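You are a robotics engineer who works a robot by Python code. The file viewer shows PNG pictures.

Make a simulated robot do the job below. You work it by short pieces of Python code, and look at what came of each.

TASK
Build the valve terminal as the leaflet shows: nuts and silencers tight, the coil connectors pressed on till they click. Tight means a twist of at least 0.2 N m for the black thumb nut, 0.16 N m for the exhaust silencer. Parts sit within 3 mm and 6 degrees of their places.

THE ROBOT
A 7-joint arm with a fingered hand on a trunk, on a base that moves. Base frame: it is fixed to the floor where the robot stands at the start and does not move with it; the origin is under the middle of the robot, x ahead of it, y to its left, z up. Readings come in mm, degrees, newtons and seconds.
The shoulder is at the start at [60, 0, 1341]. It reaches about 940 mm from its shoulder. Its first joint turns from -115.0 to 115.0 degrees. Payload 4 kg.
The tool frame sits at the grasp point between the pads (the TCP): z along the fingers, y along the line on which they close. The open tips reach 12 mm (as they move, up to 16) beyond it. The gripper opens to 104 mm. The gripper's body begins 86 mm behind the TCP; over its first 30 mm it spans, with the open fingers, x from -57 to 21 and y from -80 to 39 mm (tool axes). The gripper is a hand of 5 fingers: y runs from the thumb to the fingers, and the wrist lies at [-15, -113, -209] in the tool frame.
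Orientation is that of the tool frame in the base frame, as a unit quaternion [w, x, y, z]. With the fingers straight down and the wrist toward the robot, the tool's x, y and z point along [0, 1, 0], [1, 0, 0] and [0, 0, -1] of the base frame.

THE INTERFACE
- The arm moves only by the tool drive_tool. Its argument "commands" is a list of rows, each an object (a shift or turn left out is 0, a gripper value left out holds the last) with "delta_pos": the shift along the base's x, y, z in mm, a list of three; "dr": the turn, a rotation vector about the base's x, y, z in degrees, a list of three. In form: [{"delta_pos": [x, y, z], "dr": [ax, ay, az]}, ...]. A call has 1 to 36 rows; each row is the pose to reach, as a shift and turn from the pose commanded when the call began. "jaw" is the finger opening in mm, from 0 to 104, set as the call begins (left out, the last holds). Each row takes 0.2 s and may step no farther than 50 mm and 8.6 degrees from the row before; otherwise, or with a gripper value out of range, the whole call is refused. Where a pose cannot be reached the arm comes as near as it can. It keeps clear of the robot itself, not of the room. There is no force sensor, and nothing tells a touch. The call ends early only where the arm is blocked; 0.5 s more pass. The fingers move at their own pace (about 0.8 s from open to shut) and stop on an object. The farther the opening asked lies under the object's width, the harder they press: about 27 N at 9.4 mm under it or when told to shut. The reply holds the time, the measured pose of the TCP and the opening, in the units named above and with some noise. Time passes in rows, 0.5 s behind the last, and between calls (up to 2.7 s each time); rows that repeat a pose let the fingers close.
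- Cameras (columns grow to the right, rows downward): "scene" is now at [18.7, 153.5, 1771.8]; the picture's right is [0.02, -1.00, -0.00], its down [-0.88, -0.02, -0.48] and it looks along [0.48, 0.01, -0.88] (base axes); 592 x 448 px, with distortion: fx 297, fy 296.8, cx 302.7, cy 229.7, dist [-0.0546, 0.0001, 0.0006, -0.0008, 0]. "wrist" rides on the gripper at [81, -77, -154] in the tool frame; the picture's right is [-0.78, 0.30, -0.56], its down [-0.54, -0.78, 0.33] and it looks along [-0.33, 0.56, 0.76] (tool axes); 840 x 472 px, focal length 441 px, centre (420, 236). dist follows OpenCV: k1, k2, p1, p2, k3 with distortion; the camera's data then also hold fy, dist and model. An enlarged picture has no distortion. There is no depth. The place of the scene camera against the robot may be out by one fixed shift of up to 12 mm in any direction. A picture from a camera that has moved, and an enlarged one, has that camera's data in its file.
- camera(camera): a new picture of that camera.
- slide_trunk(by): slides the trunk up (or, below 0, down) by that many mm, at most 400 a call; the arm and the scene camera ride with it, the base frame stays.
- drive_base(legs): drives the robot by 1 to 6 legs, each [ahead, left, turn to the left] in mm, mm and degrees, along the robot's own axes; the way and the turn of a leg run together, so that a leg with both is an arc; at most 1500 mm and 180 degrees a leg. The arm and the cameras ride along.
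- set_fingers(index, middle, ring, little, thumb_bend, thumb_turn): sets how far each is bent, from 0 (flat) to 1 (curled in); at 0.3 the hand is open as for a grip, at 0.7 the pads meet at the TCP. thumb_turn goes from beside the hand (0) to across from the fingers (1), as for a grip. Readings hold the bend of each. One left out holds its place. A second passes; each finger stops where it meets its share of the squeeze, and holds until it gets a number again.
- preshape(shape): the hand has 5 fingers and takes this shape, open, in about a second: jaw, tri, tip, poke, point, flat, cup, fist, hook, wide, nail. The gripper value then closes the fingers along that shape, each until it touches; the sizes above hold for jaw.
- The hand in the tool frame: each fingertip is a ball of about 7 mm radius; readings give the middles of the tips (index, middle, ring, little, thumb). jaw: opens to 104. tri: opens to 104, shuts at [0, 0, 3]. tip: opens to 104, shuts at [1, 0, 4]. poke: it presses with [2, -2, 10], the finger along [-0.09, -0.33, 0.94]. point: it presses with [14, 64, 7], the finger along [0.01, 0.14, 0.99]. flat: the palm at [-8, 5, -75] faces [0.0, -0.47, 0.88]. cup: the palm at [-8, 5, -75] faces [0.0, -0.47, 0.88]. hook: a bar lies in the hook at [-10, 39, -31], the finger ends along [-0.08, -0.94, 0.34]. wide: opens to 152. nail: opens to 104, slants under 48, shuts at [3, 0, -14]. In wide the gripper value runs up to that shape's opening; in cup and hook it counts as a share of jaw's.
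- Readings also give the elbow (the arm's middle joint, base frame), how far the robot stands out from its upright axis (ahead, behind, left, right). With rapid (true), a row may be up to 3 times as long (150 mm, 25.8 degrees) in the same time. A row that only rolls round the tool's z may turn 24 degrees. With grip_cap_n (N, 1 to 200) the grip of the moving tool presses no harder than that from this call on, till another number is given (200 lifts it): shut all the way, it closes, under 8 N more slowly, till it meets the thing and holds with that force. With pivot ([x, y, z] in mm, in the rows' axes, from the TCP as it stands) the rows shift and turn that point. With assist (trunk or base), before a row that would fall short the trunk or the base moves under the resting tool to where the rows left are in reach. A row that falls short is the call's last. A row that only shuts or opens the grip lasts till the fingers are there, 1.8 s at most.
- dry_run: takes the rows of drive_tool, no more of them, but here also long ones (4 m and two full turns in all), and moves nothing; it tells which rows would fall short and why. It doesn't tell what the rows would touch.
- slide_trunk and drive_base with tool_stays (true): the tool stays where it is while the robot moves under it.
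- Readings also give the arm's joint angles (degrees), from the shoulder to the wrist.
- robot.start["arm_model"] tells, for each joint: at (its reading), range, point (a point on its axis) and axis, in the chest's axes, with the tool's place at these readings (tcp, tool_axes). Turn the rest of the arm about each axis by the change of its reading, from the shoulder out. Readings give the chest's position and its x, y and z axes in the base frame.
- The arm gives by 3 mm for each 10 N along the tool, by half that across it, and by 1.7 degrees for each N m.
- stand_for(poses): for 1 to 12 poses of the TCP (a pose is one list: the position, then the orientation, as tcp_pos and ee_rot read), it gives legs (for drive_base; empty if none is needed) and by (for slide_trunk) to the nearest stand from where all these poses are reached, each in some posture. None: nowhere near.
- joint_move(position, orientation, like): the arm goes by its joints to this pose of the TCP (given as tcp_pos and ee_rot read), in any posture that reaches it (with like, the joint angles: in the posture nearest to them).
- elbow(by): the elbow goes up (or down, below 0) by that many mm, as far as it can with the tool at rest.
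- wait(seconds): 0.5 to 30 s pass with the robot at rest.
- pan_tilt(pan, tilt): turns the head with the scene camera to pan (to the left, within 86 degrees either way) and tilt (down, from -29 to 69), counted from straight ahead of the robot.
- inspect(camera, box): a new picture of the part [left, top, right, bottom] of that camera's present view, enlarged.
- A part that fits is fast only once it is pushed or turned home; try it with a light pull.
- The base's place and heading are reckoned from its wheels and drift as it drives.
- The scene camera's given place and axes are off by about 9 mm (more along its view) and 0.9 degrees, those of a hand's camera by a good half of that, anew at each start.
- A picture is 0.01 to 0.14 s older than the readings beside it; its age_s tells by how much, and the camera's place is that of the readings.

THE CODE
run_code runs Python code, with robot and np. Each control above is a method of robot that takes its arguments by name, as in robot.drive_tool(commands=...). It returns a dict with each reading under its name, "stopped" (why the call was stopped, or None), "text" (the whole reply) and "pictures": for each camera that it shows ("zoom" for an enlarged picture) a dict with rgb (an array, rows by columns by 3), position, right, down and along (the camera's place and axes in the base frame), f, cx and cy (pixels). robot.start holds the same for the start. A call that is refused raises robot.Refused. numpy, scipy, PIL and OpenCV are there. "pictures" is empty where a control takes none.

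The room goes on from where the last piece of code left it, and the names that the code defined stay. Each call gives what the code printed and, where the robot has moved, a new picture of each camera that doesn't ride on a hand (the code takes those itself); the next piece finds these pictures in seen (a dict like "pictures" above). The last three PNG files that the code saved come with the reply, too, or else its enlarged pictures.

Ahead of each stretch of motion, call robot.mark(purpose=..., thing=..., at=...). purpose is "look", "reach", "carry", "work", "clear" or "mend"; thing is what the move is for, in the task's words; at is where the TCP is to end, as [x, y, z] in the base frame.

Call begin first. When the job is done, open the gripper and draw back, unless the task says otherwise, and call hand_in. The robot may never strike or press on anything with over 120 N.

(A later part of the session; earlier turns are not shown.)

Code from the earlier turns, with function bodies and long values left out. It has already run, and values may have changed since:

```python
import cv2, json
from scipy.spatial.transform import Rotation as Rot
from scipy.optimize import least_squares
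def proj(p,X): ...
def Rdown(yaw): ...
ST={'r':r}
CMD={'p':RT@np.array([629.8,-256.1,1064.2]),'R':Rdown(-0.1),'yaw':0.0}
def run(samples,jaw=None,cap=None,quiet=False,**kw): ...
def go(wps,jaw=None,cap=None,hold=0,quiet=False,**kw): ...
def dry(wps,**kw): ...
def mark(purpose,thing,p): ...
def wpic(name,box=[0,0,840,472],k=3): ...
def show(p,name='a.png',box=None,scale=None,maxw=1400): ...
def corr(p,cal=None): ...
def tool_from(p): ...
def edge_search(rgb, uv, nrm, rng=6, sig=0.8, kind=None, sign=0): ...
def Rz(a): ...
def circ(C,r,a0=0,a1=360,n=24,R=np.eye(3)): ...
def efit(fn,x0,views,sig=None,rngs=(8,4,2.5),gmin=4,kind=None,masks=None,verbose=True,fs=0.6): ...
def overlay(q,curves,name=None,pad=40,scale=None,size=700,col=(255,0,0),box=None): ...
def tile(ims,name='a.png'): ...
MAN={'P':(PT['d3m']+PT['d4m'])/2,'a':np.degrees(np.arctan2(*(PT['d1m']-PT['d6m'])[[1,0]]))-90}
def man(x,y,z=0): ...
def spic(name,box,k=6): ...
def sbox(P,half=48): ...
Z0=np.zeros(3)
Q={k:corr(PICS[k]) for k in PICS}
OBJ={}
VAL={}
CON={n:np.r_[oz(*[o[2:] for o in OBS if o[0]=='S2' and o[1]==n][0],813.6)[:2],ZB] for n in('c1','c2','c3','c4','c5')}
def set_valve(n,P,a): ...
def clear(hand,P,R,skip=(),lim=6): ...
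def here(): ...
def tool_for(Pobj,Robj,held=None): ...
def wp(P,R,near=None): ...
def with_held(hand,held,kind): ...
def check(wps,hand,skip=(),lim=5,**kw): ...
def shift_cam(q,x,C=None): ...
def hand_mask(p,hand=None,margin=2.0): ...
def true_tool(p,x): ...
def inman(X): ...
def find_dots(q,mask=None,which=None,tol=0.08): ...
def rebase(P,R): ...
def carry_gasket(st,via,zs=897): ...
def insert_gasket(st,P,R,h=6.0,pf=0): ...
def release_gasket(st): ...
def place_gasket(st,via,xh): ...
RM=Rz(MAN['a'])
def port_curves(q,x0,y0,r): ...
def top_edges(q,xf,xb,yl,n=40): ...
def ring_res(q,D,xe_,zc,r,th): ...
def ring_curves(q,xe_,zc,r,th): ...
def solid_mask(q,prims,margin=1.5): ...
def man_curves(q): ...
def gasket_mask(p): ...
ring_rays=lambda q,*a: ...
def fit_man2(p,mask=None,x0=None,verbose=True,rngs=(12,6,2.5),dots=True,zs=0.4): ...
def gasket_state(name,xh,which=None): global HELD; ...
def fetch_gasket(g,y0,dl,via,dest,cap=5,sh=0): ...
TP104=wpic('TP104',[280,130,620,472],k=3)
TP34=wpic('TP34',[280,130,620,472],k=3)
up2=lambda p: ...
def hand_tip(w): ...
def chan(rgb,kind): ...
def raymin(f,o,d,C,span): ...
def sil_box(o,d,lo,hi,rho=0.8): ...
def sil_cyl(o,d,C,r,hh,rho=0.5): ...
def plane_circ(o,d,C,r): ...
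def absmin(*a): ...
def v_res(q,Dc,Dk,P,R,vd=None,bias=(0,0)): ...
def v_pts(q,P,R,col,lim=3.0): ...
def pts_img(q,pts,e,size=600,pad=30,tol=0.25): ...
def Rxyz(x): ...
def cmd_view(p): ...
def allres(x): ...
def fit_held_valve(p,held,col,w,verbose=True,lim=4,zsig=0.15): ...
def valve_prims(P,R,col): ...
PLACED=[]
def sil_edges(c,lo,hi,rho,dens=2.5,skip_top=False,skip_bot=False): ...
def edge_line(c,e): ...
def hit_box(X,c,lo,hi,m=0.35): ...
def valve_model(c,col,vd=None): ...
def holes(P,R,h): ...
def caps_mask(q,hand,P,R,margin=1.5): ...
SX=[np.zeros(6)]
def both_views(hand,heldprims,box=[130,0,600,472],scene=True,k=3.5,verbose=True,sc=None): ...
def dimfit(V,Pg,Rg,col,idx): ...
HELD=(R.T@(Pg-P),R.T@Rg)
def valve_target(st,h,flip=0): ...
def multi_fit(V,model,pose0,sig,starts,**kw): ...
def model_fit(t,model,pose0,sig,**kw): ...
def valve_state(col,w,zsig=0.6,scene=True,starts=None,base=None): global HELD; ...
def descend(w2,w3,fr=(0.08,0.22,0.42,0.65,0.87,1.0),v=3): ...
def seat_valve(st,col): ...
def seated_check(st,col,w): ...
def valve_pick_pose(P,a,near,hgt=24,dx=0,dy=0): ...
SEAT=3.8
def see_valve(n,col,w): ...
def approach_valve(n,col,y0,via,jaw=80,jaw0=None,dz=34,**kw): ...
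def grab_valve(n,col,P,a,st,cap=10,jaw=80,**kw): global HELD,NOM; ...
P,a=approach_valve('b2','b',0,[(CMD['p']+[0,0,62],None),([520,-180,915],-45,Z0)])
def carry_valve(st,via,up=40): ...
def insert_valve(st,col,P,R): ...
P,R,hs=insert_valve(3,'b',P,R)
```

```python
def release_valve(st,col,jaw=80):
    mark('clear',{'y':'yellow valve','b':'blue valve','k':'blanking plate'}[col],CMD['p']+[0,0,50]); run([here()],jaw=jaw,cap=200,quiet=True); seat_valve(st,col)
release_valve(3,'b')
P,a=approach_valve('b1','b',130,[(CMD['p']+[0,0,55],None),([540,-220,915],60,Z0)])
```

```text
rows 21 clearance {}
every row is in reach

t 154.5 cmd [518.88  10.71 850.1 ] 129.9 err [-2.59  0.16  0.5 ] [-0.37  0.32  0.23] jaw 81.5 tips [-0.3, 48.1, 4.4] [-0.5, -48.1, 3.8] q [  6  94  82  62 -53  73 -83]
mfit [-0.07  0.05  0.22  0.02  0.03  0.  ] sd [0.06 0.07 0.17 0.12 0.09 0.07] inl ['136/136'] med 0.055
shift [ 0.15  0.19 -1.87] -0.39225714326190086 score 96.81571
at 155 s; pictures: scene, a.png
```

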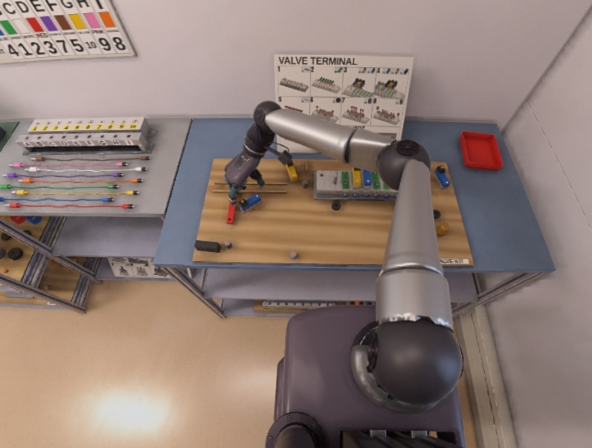

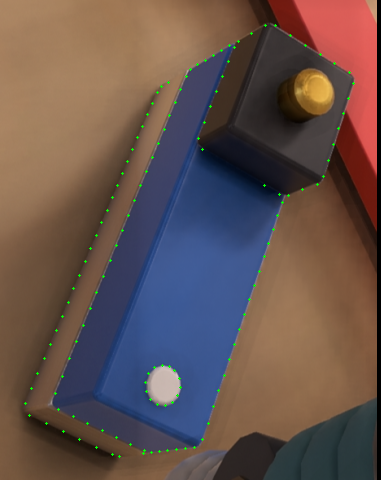

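```python
grab_valve('b1','b',P,a,1); print(ST['r']['elbow'])
assert abs(HELD[0][2]-27.5)<3 and ST['ninl']>50
carry_valve(1,[(CMD['p']+[5,-25,50],CMD['yaw']-10),([530,-220,915],40,Z0)],up=48)
P,R,hs=valve_state('b',62,starts=[[0,0,0,0,0,0],[0,0,0,0,0,2],[0,0,0,0,0,-2]])
```

```text
[]
t 156.1 cmd [519.03  10.9  814.23] 129.5 err [-2.04  0.35 -1.53] [-0.37  0.32  0.62] jaw 81.5 tips [-0.3, 48.1, 4.4] [-0.5, -48.1, 3.8] q [  6  97  80  60 -54  71 -85]
t 157.8 cmd [519.03  10.9  814.23] 129.5 err [-1.96  0.3  -1.63] [-0.37  0.32  0.62] jaw 61.2 tips [-0.1, 35.6, 3.6] [-0.5, -38.7, 2.8] q [  6  97  80  60 -54  71 -85]
t 159.1 cmd [519.03  10.9  844.23] 129.5 err [-2.45  0.83 -1.83] [-0.37  0.32  0.36] jaw 61.2 tips [-0.1, 35.6, 3.6] [-0.5, -38.7, 2.8] q [  6  94  81  62 -52  73 -82]
mfit [ 0.11 -0.22 -0.3   0.14 -0.08  0.05] sd [0.1  0.18 0.24 0.18 0.12 0.09] inl ['104/104'] med 0.048
held [ 1.03 -0.45 25.48] [ 0.18 -0.46 -0.02] 82.045876
[531.2, -88.2, 1114.0]
rows 21 clearance {}
every row is in reach

t 163.8 cmd [ 600.04 -279.57  868.55] 0.4 err [-0.98 -0.17 -0.55] [0.26 0.06 0.36] jaw 60.9 tips [-0.1, 35.6, 3.6] [0.8, -39.4, 2.6] q [-13  47 -14 105 -40 -11  47]
man2 [ 1.8  -1.13  0.26  0.02  0.02 -0.03] sd [0.16 0.04 0.22] edges 61/70 dots 0
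man2 [ 0.15 -0.3  -0.04 -0.    0.   -0.01] sd [0.42 0.13 0.39] edges 70/79 dots 0
tool-cmd [0.58 0.3  0.34]
mfit [ 0.02 -0.   -0.01  0.   -0.02  0.01] sd [0.08 0.03 0.09 0.09 0.14 0.06] inl ['106/106', '54/74'] med 0.071
holes [22.37 80.5  17.82] [-21.63  80.79  18.2 ] lean [ 0.49 -0.32] inhand [ 1.29 -0.67 26.32]
score 127.21146 inhand rot [ 0.7  -0.35  0.74]
at 164 s; pictures: scene, a.png
```

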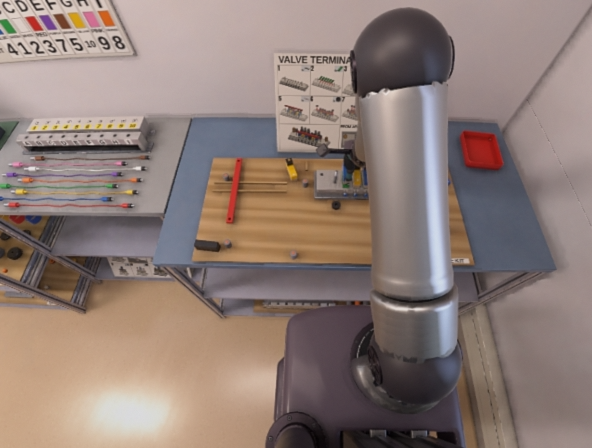

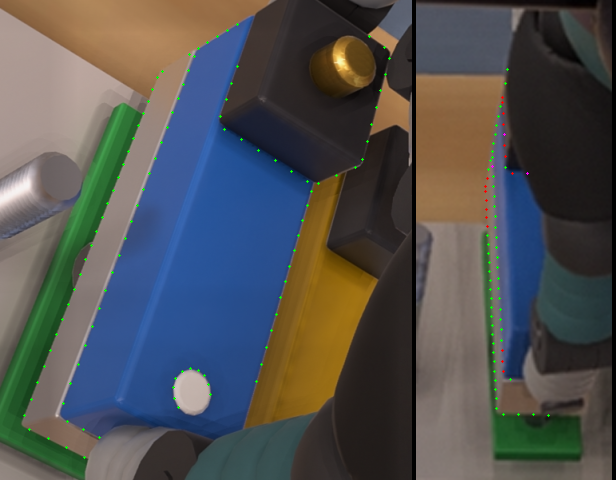

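```python
P,R,hs=insert_valve(1,'b',P,R)
Sk=spic('Sk',[180,205,279,280]); qk=corr(Sk)
Pk,Rk=model_fit([qk,Q['S2'],Q['S1']][1:],lambda c:valve_model(c,'k'),(VAL['k'][0]+[1,1,-.5],Rz(VAL['k'][1])),[4,4,.3,.1,.1,4],rngs=(30,20,12,7))
print(Pk,np.degrees(np.arctan2(Rk[1,0],Rk[0,0])))
tile([ST['dbgs'][0],cv2.resize(Sk['rgb'][150:400,50:400],None,fx=2,fy=2,interpolation=cv2.INTER_CUBIC)],'b.png')
```

```text
rebase [0.58 0.3  0.34] 0.38 [-0.04  0.21 -0.  ]
t 165.9 cmd [ 600.03 -279.77  854.  ] 1.2 err [-2.21 -0.85 -0.7 ] [-0.17  0.14 -0.4 ] jaw 60.8 tips [-0.8, 37.3, 4.4] [0.8, -39.4, 2.6] q [-16  50 -17 105 -36 -14  46]
man2 [ 1.59 -0.33  0.41  0.    0.    0.  ] sd [0.16 0.03 0.2 ] edges 61/67 dots 0
man2 [ 0.17 -0.33 -0.03 -0.    0.   -0.01] sd [0.43 0.14 0.39] edges 66/74 dots 0
tool-cmd [-0.56  0.31  0.02]
mfit [-0.04  0.03  0.05 -0.    0.05 -0.03] sd [0.11 0.05 0.12 0.11 0.15 0.08] inl ['103/103', '40/69'] med 0.080
holes [21.62 80.21  3.11] [-22.38  80.47   3.13] lean [ 0.03 -0.47] inhand [ 1.43 -0.49 26.31]
score 121.52729 inhand rot [0.69 0.4  0.64]
mfit [-0.28  0.47 -0.5  -0.02 -0.02 -0.8 ] sd [0.13 0.11 0.28 0.1  0.09 0.12] inl ['69/82', '23/82'] med 0.219
[372.86 117.09 788.3 ] 84.73921443076351
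at 166 s; pictures: scene, a.png, b.png
```

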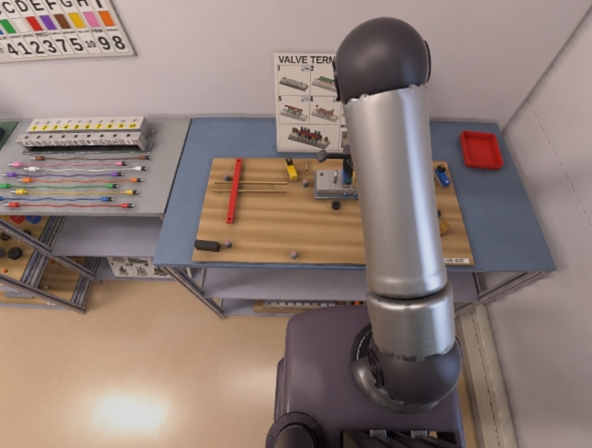

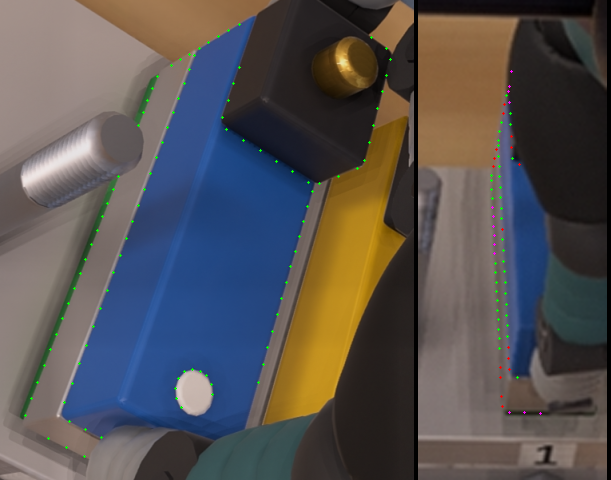

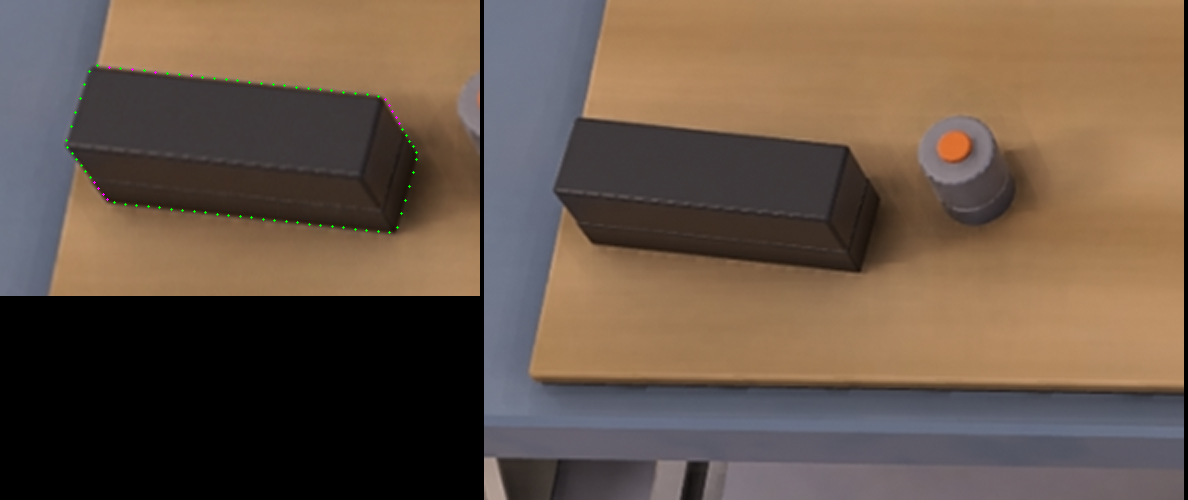

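```python
release_valve(1,'b')
VAL['k']=(np.array([371.9,116.1,789.0]),84.7); set_valve('k',*VAL['k'])
OBJ['c4']=[('cyl',CON['c4']+[-1,-1,12.5],0,(9,12.5))]
kw=dict(hgt=25,dx=-1.5,dy=-2.5)
w_=valve_pick_pose(*VAL['k'],85,**kw); print(clear(hand_tip(75),w_[0],Rdown(w_[1]),lim=9))
P,a=approach_valve('k','k',85,[(CMD['p']+[0,0,60],None),([500,-150,915],25,Z0)],jaw=75,**kw)
p=wpic('tmp',[0,0,840,472],k=2); show(p,'b.png',scale=0.55)
```

```text
[('k', 'thD', 1.6), ('c4', 'thD', 3.5)]
rows 16 clearance {('v1', 'idxD'): (4.2, (600, -280, 858, 1))}
every row is in reach

t 171.2 cmd [371.03 119.7  850.8 ] 84.7 err [-3.53  0.82 -1.4 ] [-0.11  0.04 -0.23] jaw 71.5 tips [-0.3, 44.4, 3.1] [-0.2, -44.7, 3.1] q [-34  52  16 100 -98 -13  57]
mfit [-0.01  0.03  0.02 -0.11  0.02 -0.04] sd [0.07 0.09 0.21 0.3  0.14 0.13] inl ['73/73'] med 0.016
shift [-0.81 -0.46 -0.39] 0.3398387700616894 score 66.807434
at 171 s; pictures: scene, a.png, b.png
```

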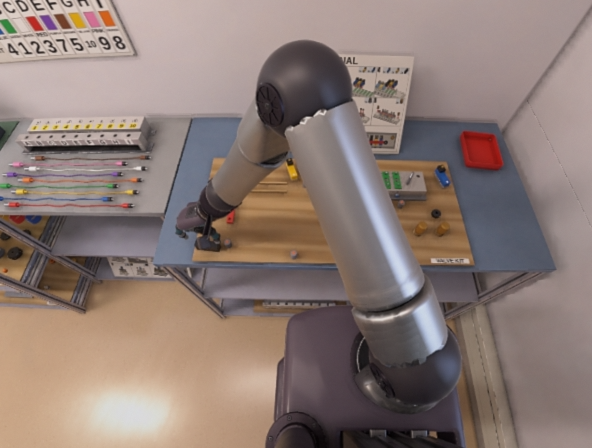

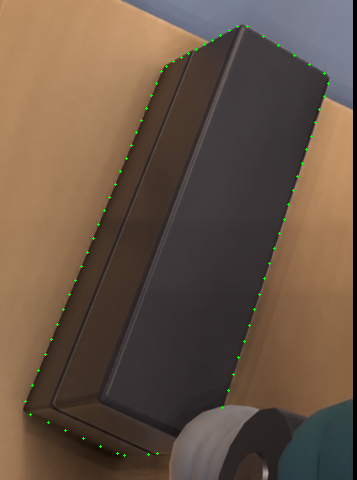

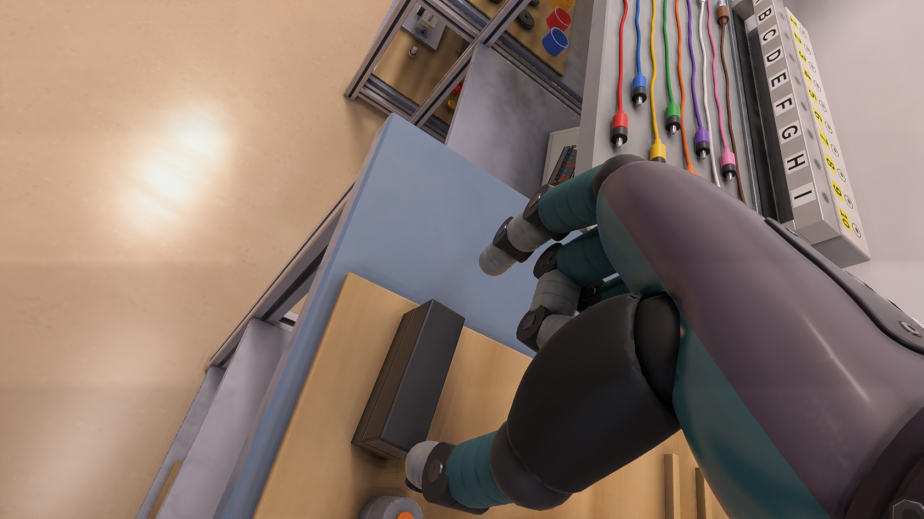

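```python
grab_valve('k','k',P,a,4,jaw=71.5,hgt=25,dx=-1.5,dy=-0.5)
assert abs(HELD[0][2]-28)<3 and ST['ninl']>35
carry_valve(4,[(CMD['p']+[5,-25,45],CMD['yaw']-8),([500,-280,915],10,Z0)],up=46)
P,R,hs=valve_state('k',62,starts=[[0,0,0,0,0,0],[0,0,0,0,0,2],[0,0,0,0,0,-2]])
```

```text
[('k', 'thD', 2.0), ('c4', 'thD', 3.4)]
t 172.7 cmd [370.02 117.23 816.41] 85.0 err [-3.48  1.52 -1.31] [-0.33  0.11 -0.1 ] jaw 71.5 tips [-0.3, 44.4, 3.1] [-0.2, -44.7, 3.1] q [-29  58  22  98 -89  -8  42]
t 174.2 cmd [370.02 117.23 816.41] 85.0 err [-3.65  1.63 -1.31] [-0.33  0.11 -0.1 ] jaw 60.6 tips [0.0, 38.0, 3.9] [-0.3, -38.2, 3.5] q [-29  58  22  98 -89  -8  42]
t 175.5 cmd [370.02 117.23 846.41] 85.0 err [-1.89 -0.49 -1.71] [-0.33  0.11 -0.1 ] jaw 60.6 tips [0.0, 38.0, 3.9] [-0.3, -38.2, 3.5] q [-32  53  17 100 -98 -12  56]
mfit [-0.04  0.08  0.11 -0.2   0.06 -0.1 ] sd [0.11 0.18 0.28 0.52 0.21 0.25] inl ['59/59'] med 0.026
held [-1.13  0.83 28.42] [-0.65  0.1   0.13] 56.851723
rows 21 clearance {}
every row is in reach

t 181.1 cmd [ 599.91 -373.17  871.5 ] 0.6 err [-3.7   2.12 -0.8 ] [-0.14  0.    0.06] jaw 60.9 tips [0.0, 38.0, 3.9] [-0.3, -38.2, 3.5] q [  5  46  -6 103 -58 -11  52]
man2 [ 5.12 -0.57  1.09 -0.   -0.    0.  ] sd [0.36 2.   0.4 ] edges 1/2 dots 0
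Traceback (most recent call last):
  File "code81", line 5, in <module>
    P,R,hs=valve_state('k',62,starts=[[0,0,0,0,0,0],[0,0,0,0,0,2],[0,0,0,0,0,-2]])
           ~~~~~~~~~~~^^^^^^^^^^^^^^^^^^^^^^^^^^^^^^^^^^^^^^^^^^^^^^^^^^^^^^^^^^^^
  File "code69", line 28, in valve_state
    V,P,R=both_views(hand_tip(w),lambda P,R:valve_prims(P+R@HELD[0],R@HELD[1],col),scene=scene); ST['V']=V
          ~~~~~~~~~~^^^^^^^^^^^^^^^^^^^^^^^^^^^^^^^^^^^^^^^^^^^^^^^^^^^^^^^^^^^^^^^^^^^^^^^^^^^
  File "code66", line 13, in both_views
    assert ST['man_ok'][0]>0.5*ST['man_ok'][1] and ST['man_ok'][0]>20,ST['man_ok']
           ^^^^^^^^^^^^^^^^^^^^^^^^^^^^^^^^^^^^^^^^^^^^^^^^^^^^^^^^^^
AssertionError: (np.int64(1), 2, 0)
at 181 s; pictures: scene, a.png
```

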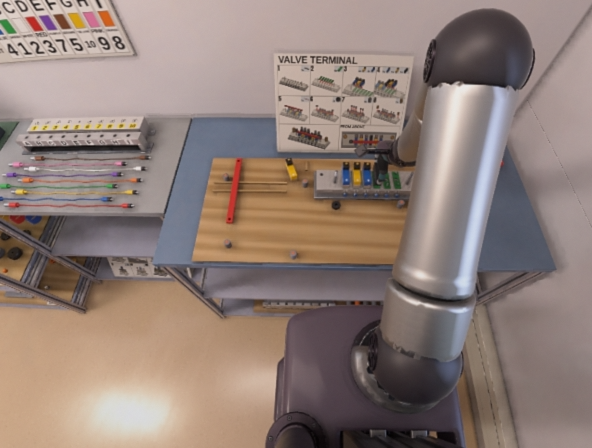

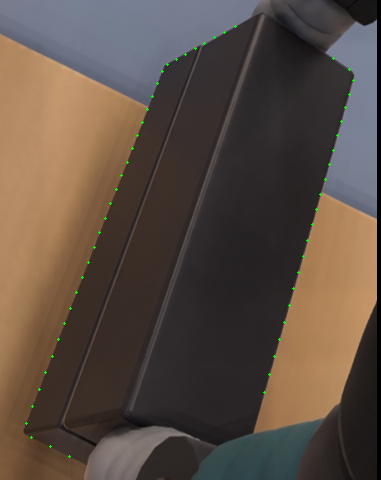

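```python
p=wpic('tmp',[0,0,620,472],k=3); show(p,'a.png',scale=0.5)
```

```text
at 181 s; pictures: a.png
```

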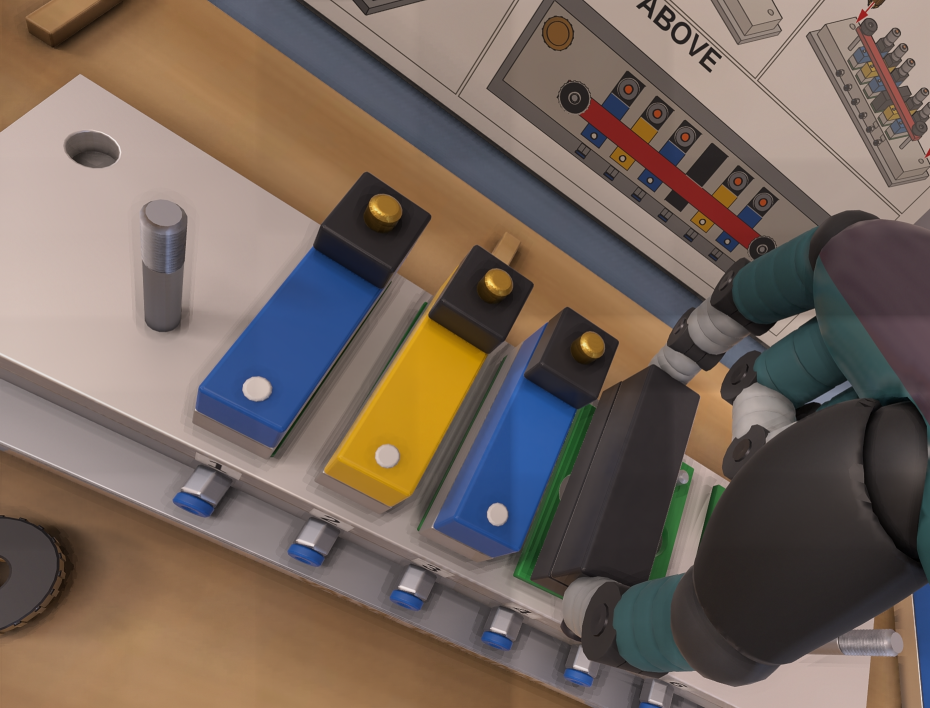

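```python
REFV={}
_mc=man_curves
def ref_curves(q):
    out=[]
    for st,(P,R,col) in REFV.items():
        c=R.T@(q['position']-P); cur,occ=valve_model(c,col)
        for k in cur:
            ok=np.ones(len(k),bool)
            for b in occ: ok&=~hit_box(k,c,*b)
            X=k@R.T+P; ok&=k[:,2]>12
            for s2,(P2,R2,col2) in REFV.items():
                if s2!=st:
                    c2=R2.T@(q['position']-P2); Y=(X-P2)@R2
                    for b in valve_model(c2,col2)[1]: ok&=~hit_box(Y,c2,*b,m=-1)
            if ok.sum()>2: out.append(X[ok])
    return out
def fit_man2(p,mask=None,x0=None,verbose=True,rngs=(14,7,2.5),dots=True,zs=0.4,mask2=None):
    # mask: for the manifold's own features; mask2: for the seated valves (None: not used)
    q0=dict(corr(p)); x=np.zeros(6) if x0 is None else np.array(x0,float); xp=x.copy()
    H,W=q0['rgb'].shape[:2]; rs=q0['f']/1762
    for it,rng in enumerate(rngs):
        rng=max(2.5,rng*rs); q=shift_cam(q0,x); XX=[];NN=[]
        for cs_,mk in((man_curves(q),mask),(ref_curves(q) if mask2 is not None else [],mask2)):
            if not cs_: continue
            X=np.vstack(cs_); nr=[]
            for c in cs_:
                tg=np.gradient(proj(q,c),axis=0); tg/=np.linalg.norm(tg,axis=1)[:,None]+1e-9; nr.append(np.stack([tg[:,1],-tg[:,0]],1))
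            nr=np.vstack(nr); uv=proj(q,X)
            ok=(uv[:,0]>rng+2)&(uv[:,0]<W-rng-3)&(uv[:,1]>rng+2)&(uv[:,1]<H-rng-3)&((X-q['position'])@q['along']>20)
            if mk is not None: ii=np.where(ok)[0]; ok[ii]=~mk[uv[ii,1].astype(int),uv[ii,0].astype(int)]
            XX.append(X[ok]);NN.append(nr[ok])
        X=np.vstack(XX);nr=np.vstack(NN);uv=proj(q,X)
        if len(X)>2:
            off,g=edge_search(q['rgb'],uv,nr,rng); ok=(g>4)&(np.abs(off)<rng-0.6); X,tg_,nr=X[ok],(uv+off[:,None]*nr)[ok],nr[ok]
        else: tg_=uv
        d=find_dots(q,mask) if dots else []; Xd=np.array([a[0] for a in d]).reshape(-1,3);ud=np.array([a[1] for a in d]).reshape(-1,2)
        def parts(x):
            q=shift_cam(q0,x); return ((proj(q,X)-tg_)*nr).sum(1) if len(X) else np.zeros(0),(proj(q,Xd)-ud).ravel() if len(d) else np.zeros(0)
        sc=max(1,rng/3)
        def f(x):
            a,b=parts(x); ro=lambda e:np.sign(e)*np.sqrt(np.log1p(e*e))
            return np.r_[ro(a/(0.7*sc))*0.45,ro(b/(0.4*sc))*2.5,(x-xp)/np.array([2,2,zs,.06,.06,.08])]
        s=least_squares(f,x,x_scale='jac',max_nfev=30);x=s.x
    a,b=parts(x); ST['manfit']=(X[np.abs(a)<1.2],X[np.abs(a)>=1.2]); ST['man_ok']=((np.abs(a)<1.2).sum(),len(a),len(d))
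    if verbose: print('man2',x,'sd',np.sqrt(np.diag(np.linalg.inv(s.jac.T@s.jac)))[:3],'edges %d/%d'%ST['man_ok'][:2],'dots',len(d))
    return x
COVER=[]   # later parts that hide the valves
def both_views(hand,heldprims,box=[0,0,620,472],scene=True,k=3.2,verbose=True,sc=None):
    p=wpic('tmp',box,k=k); P0,R0=tool_from(p); x0=np.r_[CMD['p']-P0,0,0,0]; q0=shift_cam(corr(p),x0)
    hp=heldprims(CMD['p'],R0) if heldprims else []
    hm=hand_mask(p,hand,1.0); m2=hm|solid_mask(q0,hp+COVER,2.5); m1=m2|solid_mask(q0,PLACED,2.0)
    xm=fit_man2(p,m1,x0,verbose=verbose,mask2=m2,rngs=(26,14,7,2.5))
    P,R=true_tool(p,xm); q=shift_cam(corr(p),xm); q['mask']=hm; V=[q]
    ST['im_w']=overlay(q,[ST['manfit'][0]],box=[0,0,q['rgb'].shape[1],q['rgb'].shape[0]],size=640)
    if not(ST['man_ok'][0]>0.5*ST['man_ok'][1] and ST['man_ok'][0]>20): tile([ST['im_w']]); raise RuntimeError(str(ST['man_ok']))
    if scene:
        s=spic('tmpS',sbox(man(0,np.clip(inman(P)[1],-45,45),10) if sc is None else sc)); s0=shift_cam(corr(s),SX[0]); hm=caps_mask(s0,hand,P,R)
        m2=hm|solid_mask(s0,hp+COVER,2.5)
        xs=fit_man2(s,m2|solid_mask(s0,PLACED,2.0),SX[0],rngs=(6,3,2.5),dots=False,verbose=verbose,mask2=m2)
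        if ST['man_ok'][0]>40 and ST['man_ok'][0]>0.55*ST['man_ok'][1]:
            SX[0]=np.r_[xs[:2],SX[0][2:]]; qs=shift_cam(corr(s),xs); qs['mask']=hm; V.append(qs)
        else: print('scene view not anchored')
    print('tool-cmd',P-CMD['p']); return V,P,R
P,R,hs=valve_state('k',62,starts=[[0,0,0,0,0,0],[0,0,0,0,0,2],[0,0,0,0,0,-2]]); ims=[ST['im_w']]+ST['dbgs']
def record_valve(V,st,col,extra=[]):
    VV=[dict(v,mask=v['mask']|solid_mask(v,extra,1.0)) for v in V]
    Pg,Rg=model_fit(VV,lambda c:valve_model(c,col),(man(0,112-32*st,3.6),RM),[1,1,.6,.15,.15,1.5],rngs=(8,5,3,2.5),verbose=False)
    print('valve',st,inman(Pg),np.degrees(Rot.from_matrix(RM.T@Rg).as_rotvec()),round(ST['inl'],2)); REFV[st]=(Pg,Rg,col)
for st,col in((1,'b'),(2,'y'),(3,'b')): record_valve(ST['V'],st,col)
tile(ims)
```

```text
man2 [ 1.8   0.38  0.84  0.02  0.03 -0.02] sd [0.17 0.09 0.27] edges 58/74 dots 0
man2 [ 0.17 -0.06 -0.17  0.01  0.01  0.02] sd [0.32 0.16 0.36] edges 110/142 dots 0
tool-cmd [-2.16  0.95 -0.22]
mfit [-0.31  0.1   0.36 -0.28  0.06 -0.03] sd [0.12 0.06 0.17 0.19 0.23 0.09] inl ['57/57', '34/40'] med 0.039
holes [ 18.48 -14.32  19.37] [-25.51 -14.06  19.95] lean [0.76 0.65] inhand [-0.15 -0.56 27.05]
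score 76.140656 inhand rot [ 0.11 -0.28  0.51]
valve 1 [-0.65 80.68  3.57] [ 0.29  0.11 -0.15] 0.77
valve 2 [-0.65 47.72  4.11] [-0.04  0.12 -0.71] 0.87
valve 3 [-0.83 16.59  4.2 ] [ 0.03 -0.03  0.08] 0.84
at 181 s; pictures: a.png
```

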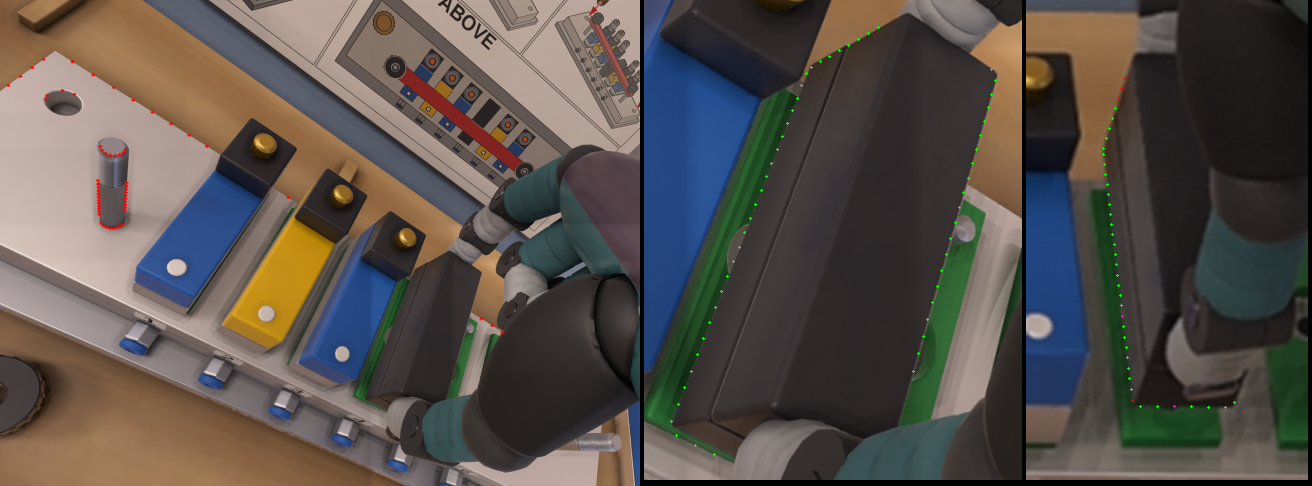

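```python
def valve_target(st,h,flip=0): return wp(*tool_for(man(-0.25,112-32*st,h),Rz(MAN['a']+flip)))
def align_insert(st,col,P,R,hs):
    tg=np.array([[21.75,112-32*st],[-22.25,112-32*st]])
    if np.abs(hs[:,:2]-tg).max()>2:
        rebase(P,R); go([valve_target(st,16.8)],v=4,w=3,acc=4)
        P,R,hs=valve_state(col,62); assert np.abs(hs[:,:2]-tg).max()<2
    return insert_valve(st,col,P,R)
P,R,hs=align_insert(4,'k',P,R,hs)
```

```text
rebase [-2.16  0.95 -0.22] 0.04 [-0.01 -0.27  0.  ]
t 182.0 cmd [ 600.68 -374.31  868.44] 1.0 err [-0.21 -0.5  -1.74] [ 0.07  0.18 -0.26] jaw 60.9 tips [0.0, 38.0, 3.9] [-0.3, -38.2, 3.5] q [  6  47  -6 103 -58 -12  52]
man2 [ 1.52  0.19  1.33 -0.   -0.02 -0.06] sd [0.05 0.02 0.08] edges 272/367 dots 0
man2 [ 0.15 -0.08 -0.2   0.02  0.    0.05] sd [0.28 0.1  0.34] edges 379/421 dots 0
tool-cmd [ 0.16 -0.5  -0.02]
mfit [ 0.09 -0.04 -0.14  0.09 -0.1   0.04] sd [0.11 0.05 0.16 0.17 0.24 0.1 ] inl ['58/58', '33/39'] med 0.029
holes [ 23.09 -17.03  15.52] [-20.9  -16.9   15.25] lean [-0.35 -0.85] inhand [-0.68  0.7  28.45]
score 76.05321 inhand rot [-0.39  0.47  0.32]
rebase [ 0.16 -0.5  -0.02] -0.35 [ 0.15  0.1  -0.  ]
t 183.9 cmd [ 599.66 -373.43  856.13] 0.8 err [-0.96  0.52  0.07] [ 0.16 -0.3   0.54] jaw 60.9 tips [0.0, 38.0, 3.9] [-0.3, -38.2, 3.5] q [  3  49 -10 103 -54 -14  49]
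man2 [ 1.54 -0.5   1.04  0.03  0.02 -0.  ] sd [0.05 0.02 0.08] edges 268/371 dots 0
man2 [ 0.06 -0.19 -0.03  0.01  0.    0.03] sd [0.31 0.1  0.36] edges 297/332 dots 0
tool-cmd [0.24 0.42 0.64]
mfit [ 0.   -0.   -0.02 -0.02  0.02  0.  ] sd [0.15 0.08 0.22 0.21 0.31 0.15] inl ['53/53', '14/35'] med 0.051
holes [ 21.8  -14.99   3.61] [-22.19 -14.6    4.44] lean [ 1.06 -1.59] inhand [ 0.05  0.34 28.16]
score 55.612354 inhand rot [1.03 1.96 1.22]
at 184 s; pictures: scene, a.png
```

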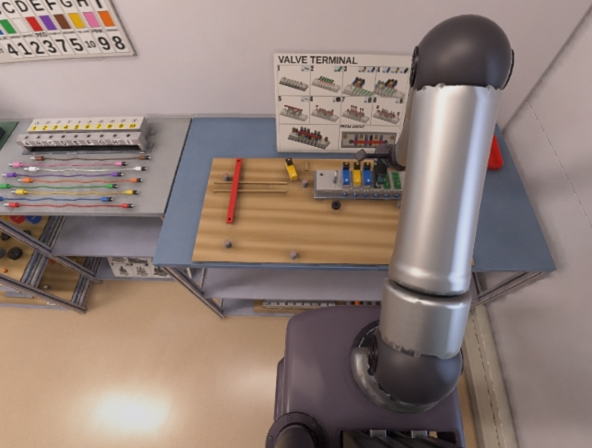

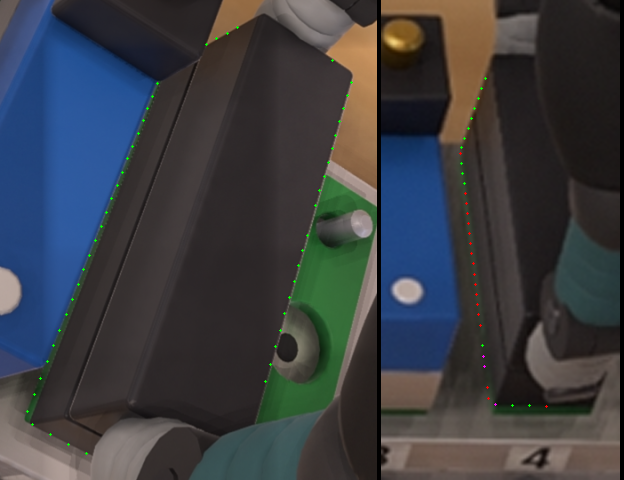

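```python
release_valve(4,'k')
P,a=approach_valve('y2','y',19,[(CMD['p']+[0,0,60],None),([630,-200,918],12,Z0)])
grab_valve('y2','y',P,a,5)
assert abs(HELD[0][2]-27.5)<3 and ST['ninl']>50
carry_valve(5,[(np.r_[CMD['p'][:2]+[-5,-10],922],CMD['yaw']-4)],up=51)
P,R,hs=valve_state('y',62,starts=[[0,0,0,0,0,0],[0,0,0,0,0,2],[0,0,0,0,0,-2]]); tile([ST['im_w']]+ST['dbgs'])
```

```text
rows 12 clearance {}
every row is in reach

t 188.5 cmd [ 646.99 -109.72  850.1 ] 19.0 err [-1.05  1.03 -2.9 ] [-0.07  0.09  0.16] jaw 79.5 tips [-0.8, 47.1, 3.9] [0.6, -48.3, 2.4] q [-14  56   5  86 -71   2  67]
mfit [ 0.   -0.   -0.02 -0.   -0.01  0.  ] sd [0.06 0.07 0.17 0.12 0.09 0.06] inl ['140/140'] med 0.045
shift [-2.51  0.29  0.66] -0.22470424757801055 score 105.06732
[]
t 189.8 cmd [ 644.49 -109.43  816.76] 18.8 err [-1.36  0.34 -0.46] [-0.09 -0.07  0.38] jaw 79.5 tips [-0.8, 47.1, 3.9] [0.6, -48.3, 2.4] q [-25  61 -10  85 -66  -8  72]
t 191.5 cmd [ 644.49 -109.43  816.76] 18.8 err [-1.43  0.61 -0.56] [-0.09 -0.07  0.38] jaw 61.0 tips [-0.8, 36.7, 3.7] [-0.1, -38.9, 2.5] q [-25  61 -10  85 -66  -8  72]
t 193.0 cmd [ 644.49 -109.43  846.76] 18.8 err [-0.16  0.2  -0.76] [-0.09 -0.07  0.38] jaw 61.0 tips [-0.8, 36.7, 3.7] [-0.1, -38.9, 2.5] q [-16  56   3  87 -75   1  72]
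mfit [-0.1   0.08  0.28  0.    0.1  -0.04] sd [0.07 0.1  0.18 0.15 0.12 0.09] inl ['105/105'] med 0.039
held [-0.03 -0.38 28.41] [0.34 0.36 0.27] 80.143036
rows 15 clearance {}
every row is in reach

t 196.6 cmd [ 600.89 -406.12  871.49] 0.7 err [-1.03 -0.49 -0.59] [ 0.07 -0.08  0.48] jaw 60.9 tips [-0.8, 36.7, 3.7] [-0.1, -38.9, 2.5] q [ 13  47  -2 102 -62 -12  50]
man2 [ 0.78  0.51  0.9   0.06 -0.03 -0.08] sd [0.05 0.03 0.1 ] edges 233/341 dots 0
man2 [ 0.01 -0.31  0.    0.   -0.    0.04] sd [0.27 0.1  0.33] edges 379/404 dots 0
tool-cmd [-0.02 -0.29 -0.08]
mfit [ 0.   -0.   -0.    0.01  0.01  0.  ] sd [0.1  0.06 0.15 0.1  0.15 0.08] inl ['105/105', '53/63'] med 0.074
holes [ 22.13 -48.19  18.1 ] [-21.87 -48.44  18.1 ] lean [ 0.   -0.33] inhand [-0.05 -0.28 28.73]
score 135.8999 inhand rot [0.44 0.69 0.32]
at 197 s; pictures: scene, a.png
```

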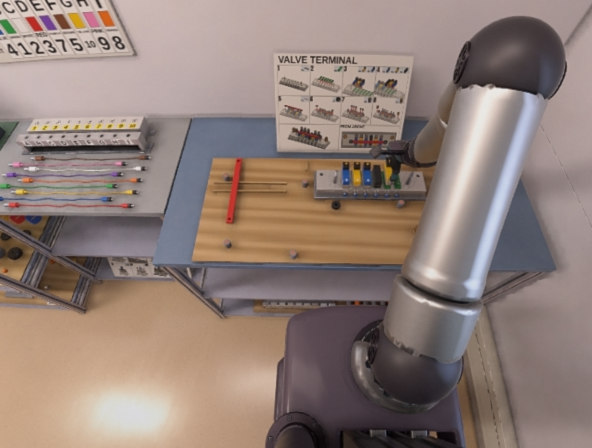

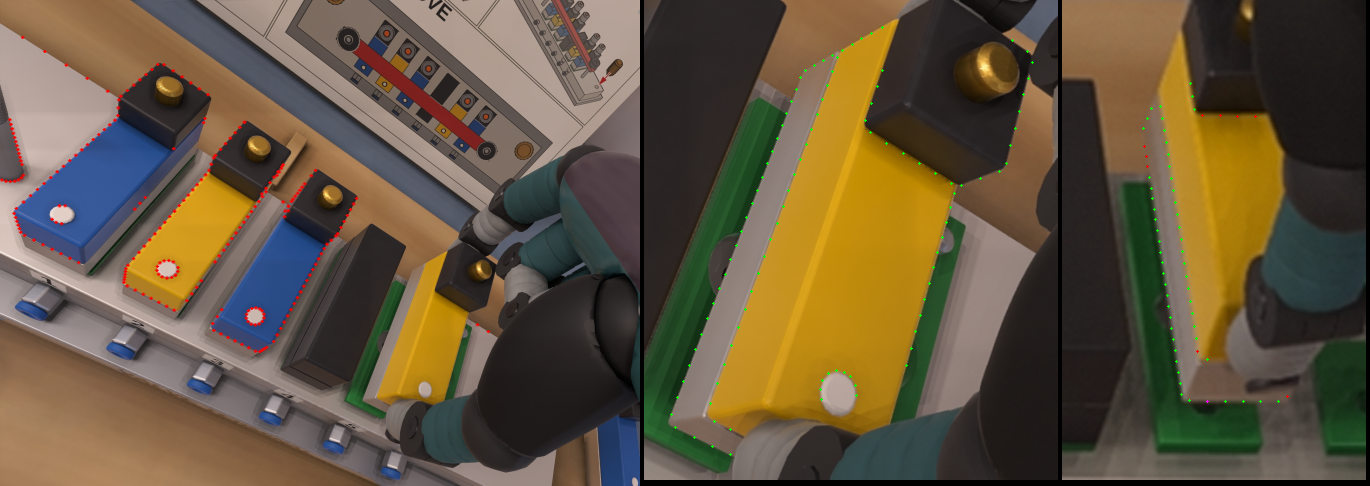

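```python
record_valve(ST['V'],4,'k')
P,R,hs=align_insert(5,'y',P,R,hs)
assert hs[:,2].max()<5
record_valve(ST['V'],5,'y')
release_valve(5,'y')
P,a=approach_valve('b3','b',14,[(CMD['p']+[0,0,58],None),([625,-560,915],10,Z0)])
grab_valve('b3','b',P,a,6)
assert abs(HELD[0][2]-27.5)<3 and ST['ninl']>50
carry_valve(6,[(np.r_[CMD['p'][:2]+[-3,8],924],CMD['yaw']-4)],up=53)
P,R,hs=valve_state('b',62,starts=[[0,0,0,0,0,0],[0,0,0,0,0,2],[0,0,0,0,0,-2]]); tile([ST['im_w']]+ST['dbgs'])
```

```text
valve 4 [  0.07 -15.62   3.82] [0.11 0.18 0.  ] 0.89
rebase [-0.02 -0.29 -0.08] 0.37 [-0.11 -0.01  0.  ]
t 198.5 cmd [ 600.48 -405.94  856.41] 0.8 err [-0.81 -0.21  0.09] [ 0.19  0.17 -0.14] jaw 60.9 tips [-0.8, 36.7, 3.7] [-0.1, -38.9, 2.5] q [ 10  49  -6 102 -57 -14  48]
man2 [ 1.26 -0.67  0.64  0.1  -0.01 -0.06] sd [0.04 0.02 0.07] edges 268/367 dots 0
man2 [-0.02 -0.16  0.04 -0.01 -0.01  0.05] sd [0.28 0.1  0.33] edges 358/381 dots 0
tool-cmd [-0.44  0.19  0.79]
mfit [ 0.01  0.   -0.    0.   -0.01  0.  ] sd [0.12 0.06 0.16 0.11 0.17 0.08] inl ['105/105', '55/64'] med 0.097
holes [ 21.37 -47.8    4.  ] [-22.63 -47.74   3.96] lean [-0.05  0.01] inhand [-0.11 -0.18 28.64]
score 130.94037 inhand rot [0.33 0.48 0.23]
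valve 5 [ -0.6 -47.8   3.9] [ 0.01 -0.02 -0.1 ] 0.94
rows 10 clearance {}
every row is in reach

t 202.7 cmd [ 636.58 -598.76  850.1 ] 14.1 err [ 1.18  0.22 -0.6 ] [ 0.23 -0.12 -0.19] jaw 81.9 tips [0.4, 47.1, 4.1] [0.0, -48.4, 2.7] q [  30   64   -9   69 -115  -38   84]
mfit [-0.01  0.    0.02  0.   -0.01 -0.  ] sd [0.06 0.08 0.17 0.13 0.09 0.07] inl ['142/142'] med 0.048
shift [-2.02  1.93 -0.15] 0.6751747925213056 score 103.467995
[]
t 204.2 cmd [ 634.56 -596.82  815.95] 14.8 err [-0.5  -1.46 -1.25] [ 0.41  0.02 -0.51] jaw 81.9 tips [0.4, 47.1, 4.1] [0.0, -48.4, 2.7] q [  31   68   -8   68 -113  -36   80]
t 206.5 cmd [ 634.56 -596.82  815.95] 14.8 err [ 0.35  0.13 -0.35] [ 0.32 -0.05 -0.4 ] jaw 61.8 tips [0.0, 36.9, 4.0] [-0.2, -38.5, 3.6] q [  31   68   -8   68 -113  -36   80]
t 207.8 cmd [ 634.56 -596.82  845.95] 14.8 err [-0.94  0.32 -0.45] [ 0.32 -0.05 -0.4 ] jaw 61.8 tips [0.0, 36.9, 4.0] [-0.2, -38.5, 3.6] q [  30   64   -9   70 -114  -38   82]
mfit [ 0.01 -0.03 -0.02  0.04  0.01  0.  ] sd [0.08 0.15 0.19 0.18 0.11 0.1 ] inl ['105/105'] med 0.036
held [ 0.68 -0.27 27.49] [ 0.59 -0.1   0.01] 86.33652
rows 11 clearance {}
every row is in reach

t 210.5 cmd [ 600.92 -439.06  870.58] 0.5 err [ 0.75  0.21 -0.78] [ 0.04 -0.12 -0.08] jaw 61.6 tips [0.0, 36.9, 4.0] [-0.2, -38.5, 3.6] q [ 19  48   1 100 -70 -12  54]
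man2 [ 2.1   0.11  0.32 -0.01  0.    0.05] sd [0.04 0.03 0.08] edges 250/392 dots 0
man2 [-0.07 -0.15  0.2   0.   -0.    0.05] sd [0.27 0.1  0.32] edges 491/512 dots 0
tool-cmd [0.96 0.79 0.95]
mfit [ 0.34 -0.38 -1.12  0.32  0.06  0.01] sd [0.09 0.05 0.13 0.09 0.15 0.08] inl ['108/108', '51/60'] med 0.034
holes [ 23.14 -79.47  13.94] [-20.86 -79.13  13.9 ] lean [-0.06  0.05] inhand [ 0.62 -0.27 33.02]
score 145.50772 inhand rot [ 0.73 -0.11  0.38]
at 210 s; pictures: scene, a.png
```

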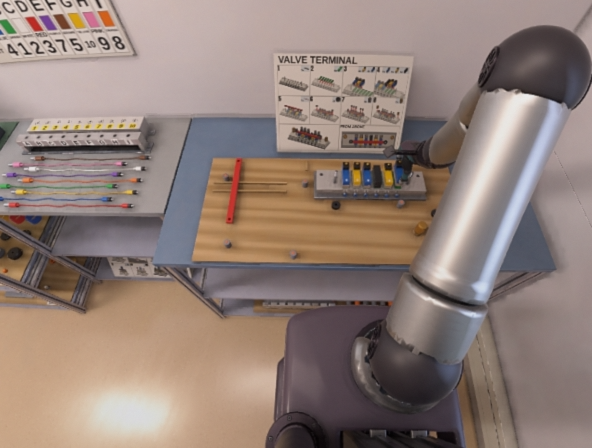

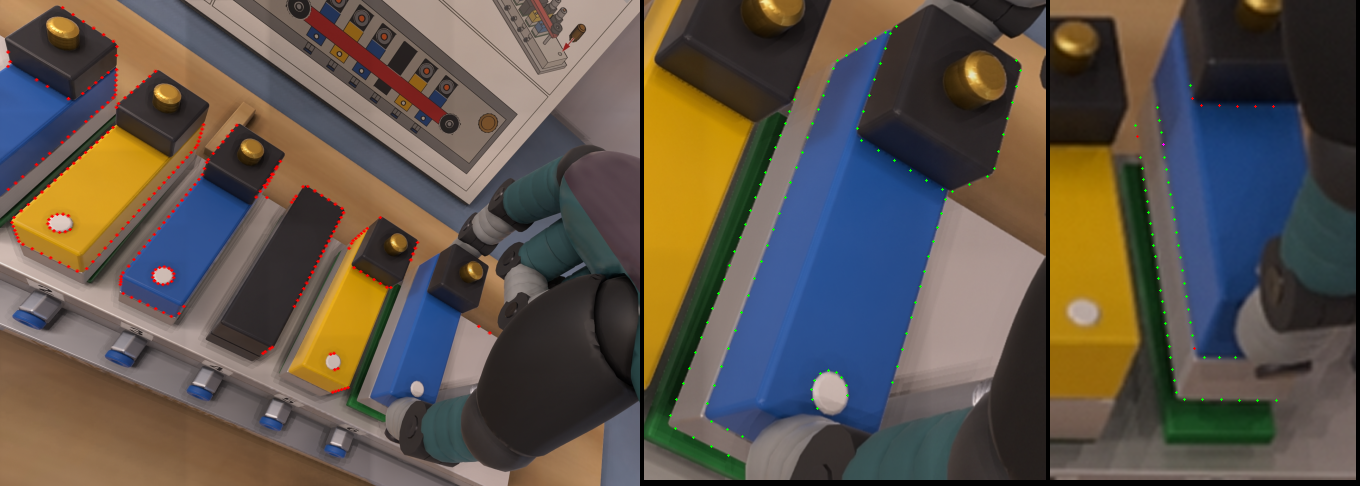

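```python
rebase(P,R)
descend(valve_target(6,13.8),valve_target(6,SEAT-0.7),fr=(0.08,0.22,0.42,0.65,0.87,1))
P,R,hs=valve_state('b',62,zsig=4,starts=[[0,0,z_,0,0,0] for z_ in(0,4,9)])
```

```text
rebase [0.96 0.79 0.95] -0.08 [-0.2  -0.05  0.  ]
t 212.3 cmd [ 600.54 -439.02  860.71] 0.8 err [ 0.15 -0.3   0.09] [0.03 0.02 0.12] jaw 62.0 tips [0.0, 36.9, 4.0] [1.4, -39.1, 3.1] q [ 18  49  -1 100 -68 -13  52]
man2 [ 1.69  0.77  0.14  0.01 -0.01  0.02] sd [0.05 0.03 0.07] edges 275/379 dots 0
man2 [-0.04 -0.19  0.13  0.   -0.01  0.04] sd [0.28 0.1  0.33] edges 443/456 dots 0
tool-cmd [-0.52 -0.59  0.28]
mfit [ 0.02 -0.01 -0.05  0.03  0.03 -0.02] sd [0.11 0.06 0.16 0.11 0.16 0.09] inl ['112/113', '40/59'] med 0.109
holes [ 21.19 -80.02   4.51] [-22.81 -80.22   4.31] lean [-0.26  0.04] inhand [ 1.09 -0.33 31.99]
score 140.31769 inhand rot [ 0.56 -0.16  0.18]
at 212 s; pictures: scene, a.png
```

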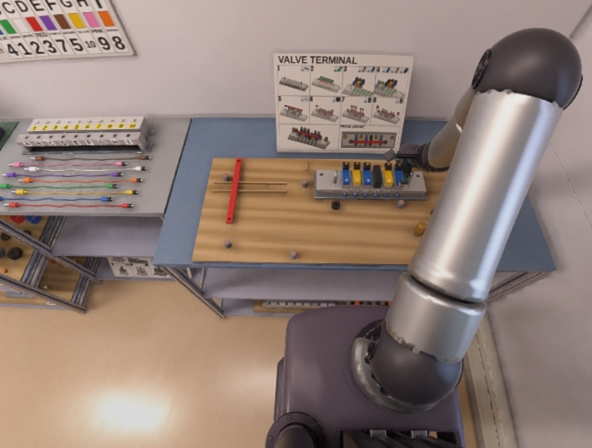

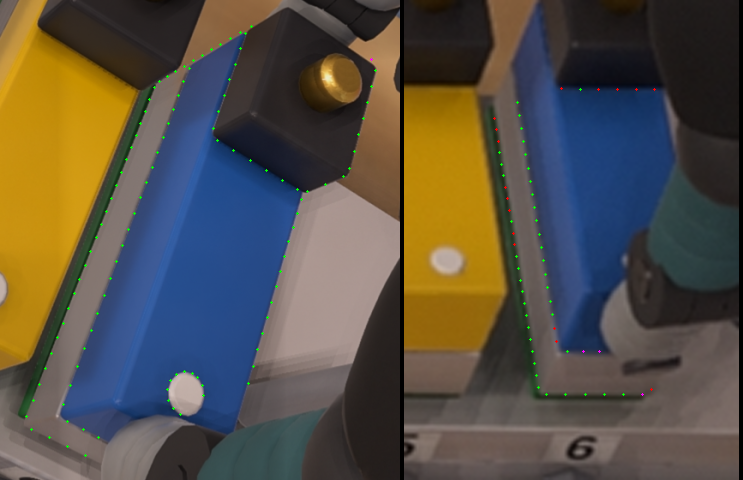

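```python
record_valve(ST['V'],6,'b')
release_valve(6,'b')
BD=np.array([244,18,7,4.6,112])
def bar_model(c,bd=None,part=None):
    L,Wd,T,rh,hx=BD if bd is None else bd; body=([-L/2,-Wd/2,0],[L/2,Wd/2,T])
    cur=[edge_line(c,e) for e in sil_edges(c,*body,0.6,dens=3.0)]
    for s in(1,-1):
        C=np.array([s*hx,0,T]); a=np.degrees(np.arctan2(c[1],c[0]-s*hx)); cur.append(circ(C,rh,0,340,16))
    return cur,[body]
def bar_fn(x,q,n0=[0]):
    Rr=Rz(x[3]); P=x[:3]; c=Rr.T@(q['position']-P); L,Wd,T,rh=x[4:8]; out=[]
    for e in sil_edges(Rz(0.5).T@(q['position']-np.array([577,69,794])),[-L/2,-Wd/2,0],[L/2,Wd/2,T],0.6):
        e=list(e); e[5]={0:60,1:6,2:3}[e[0]]; out.append(edge_line(c,e)@Rr.T+P)
    return out+[circ(np.array([s*112,0,T]),rh,0,340,16)@Rr.T+P for s in(1,-1)]
vv=[Q['S2'],Q['S1']]
xb=efit(bar_fn,[577,69,793.5,0.5,244,18,7,4.6],vv,sig=[3,3,1,2,5,2,2,1],rngs=(6,4,2.5))
q=cmd_view(TP104); q['mask']=hand_mask(TP104,hand_tip(98)); q2=cmd_view(TP34); q2['mask']=hand_mask(TP34,hand_tip(34))
xb2=efit(bar_fn,xb+[-2,0,0,0,0,0,0,0],[q],sig=[3,3,1,2,.5,2,2,1],rngs=(14,7,3))
tile([overlay(vv[0],bar_fn(xb,vv[0]),size=600,pad=15),overlay(q,bar_fn(xb2,q),size=700,box=[0,0,800,600])])
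```

```text
valve 6 [ -0.84 -80.16   4.26] [ 0.01 -0.09  0.19] 0.88
fit [575.22  67.9  794.71   0.48 248.36  17.65   8.24   4.37] sd [0.26 0.11 0.43 0.02 0.26 0.09 0.29 0.06] n,inl,med [(170, 161, 0.15), (170, 138, 0.22)]
fit [573.46  68.69 794.8    0.43 248.36  17.98   8.13   4.62] sd [0.49 0.77 0.95 0.05 0.5  0.24 0.26 0.07] n,inl,med [(73, 71, 0.15)]
at 214 s; pictures: scene, a.png
```

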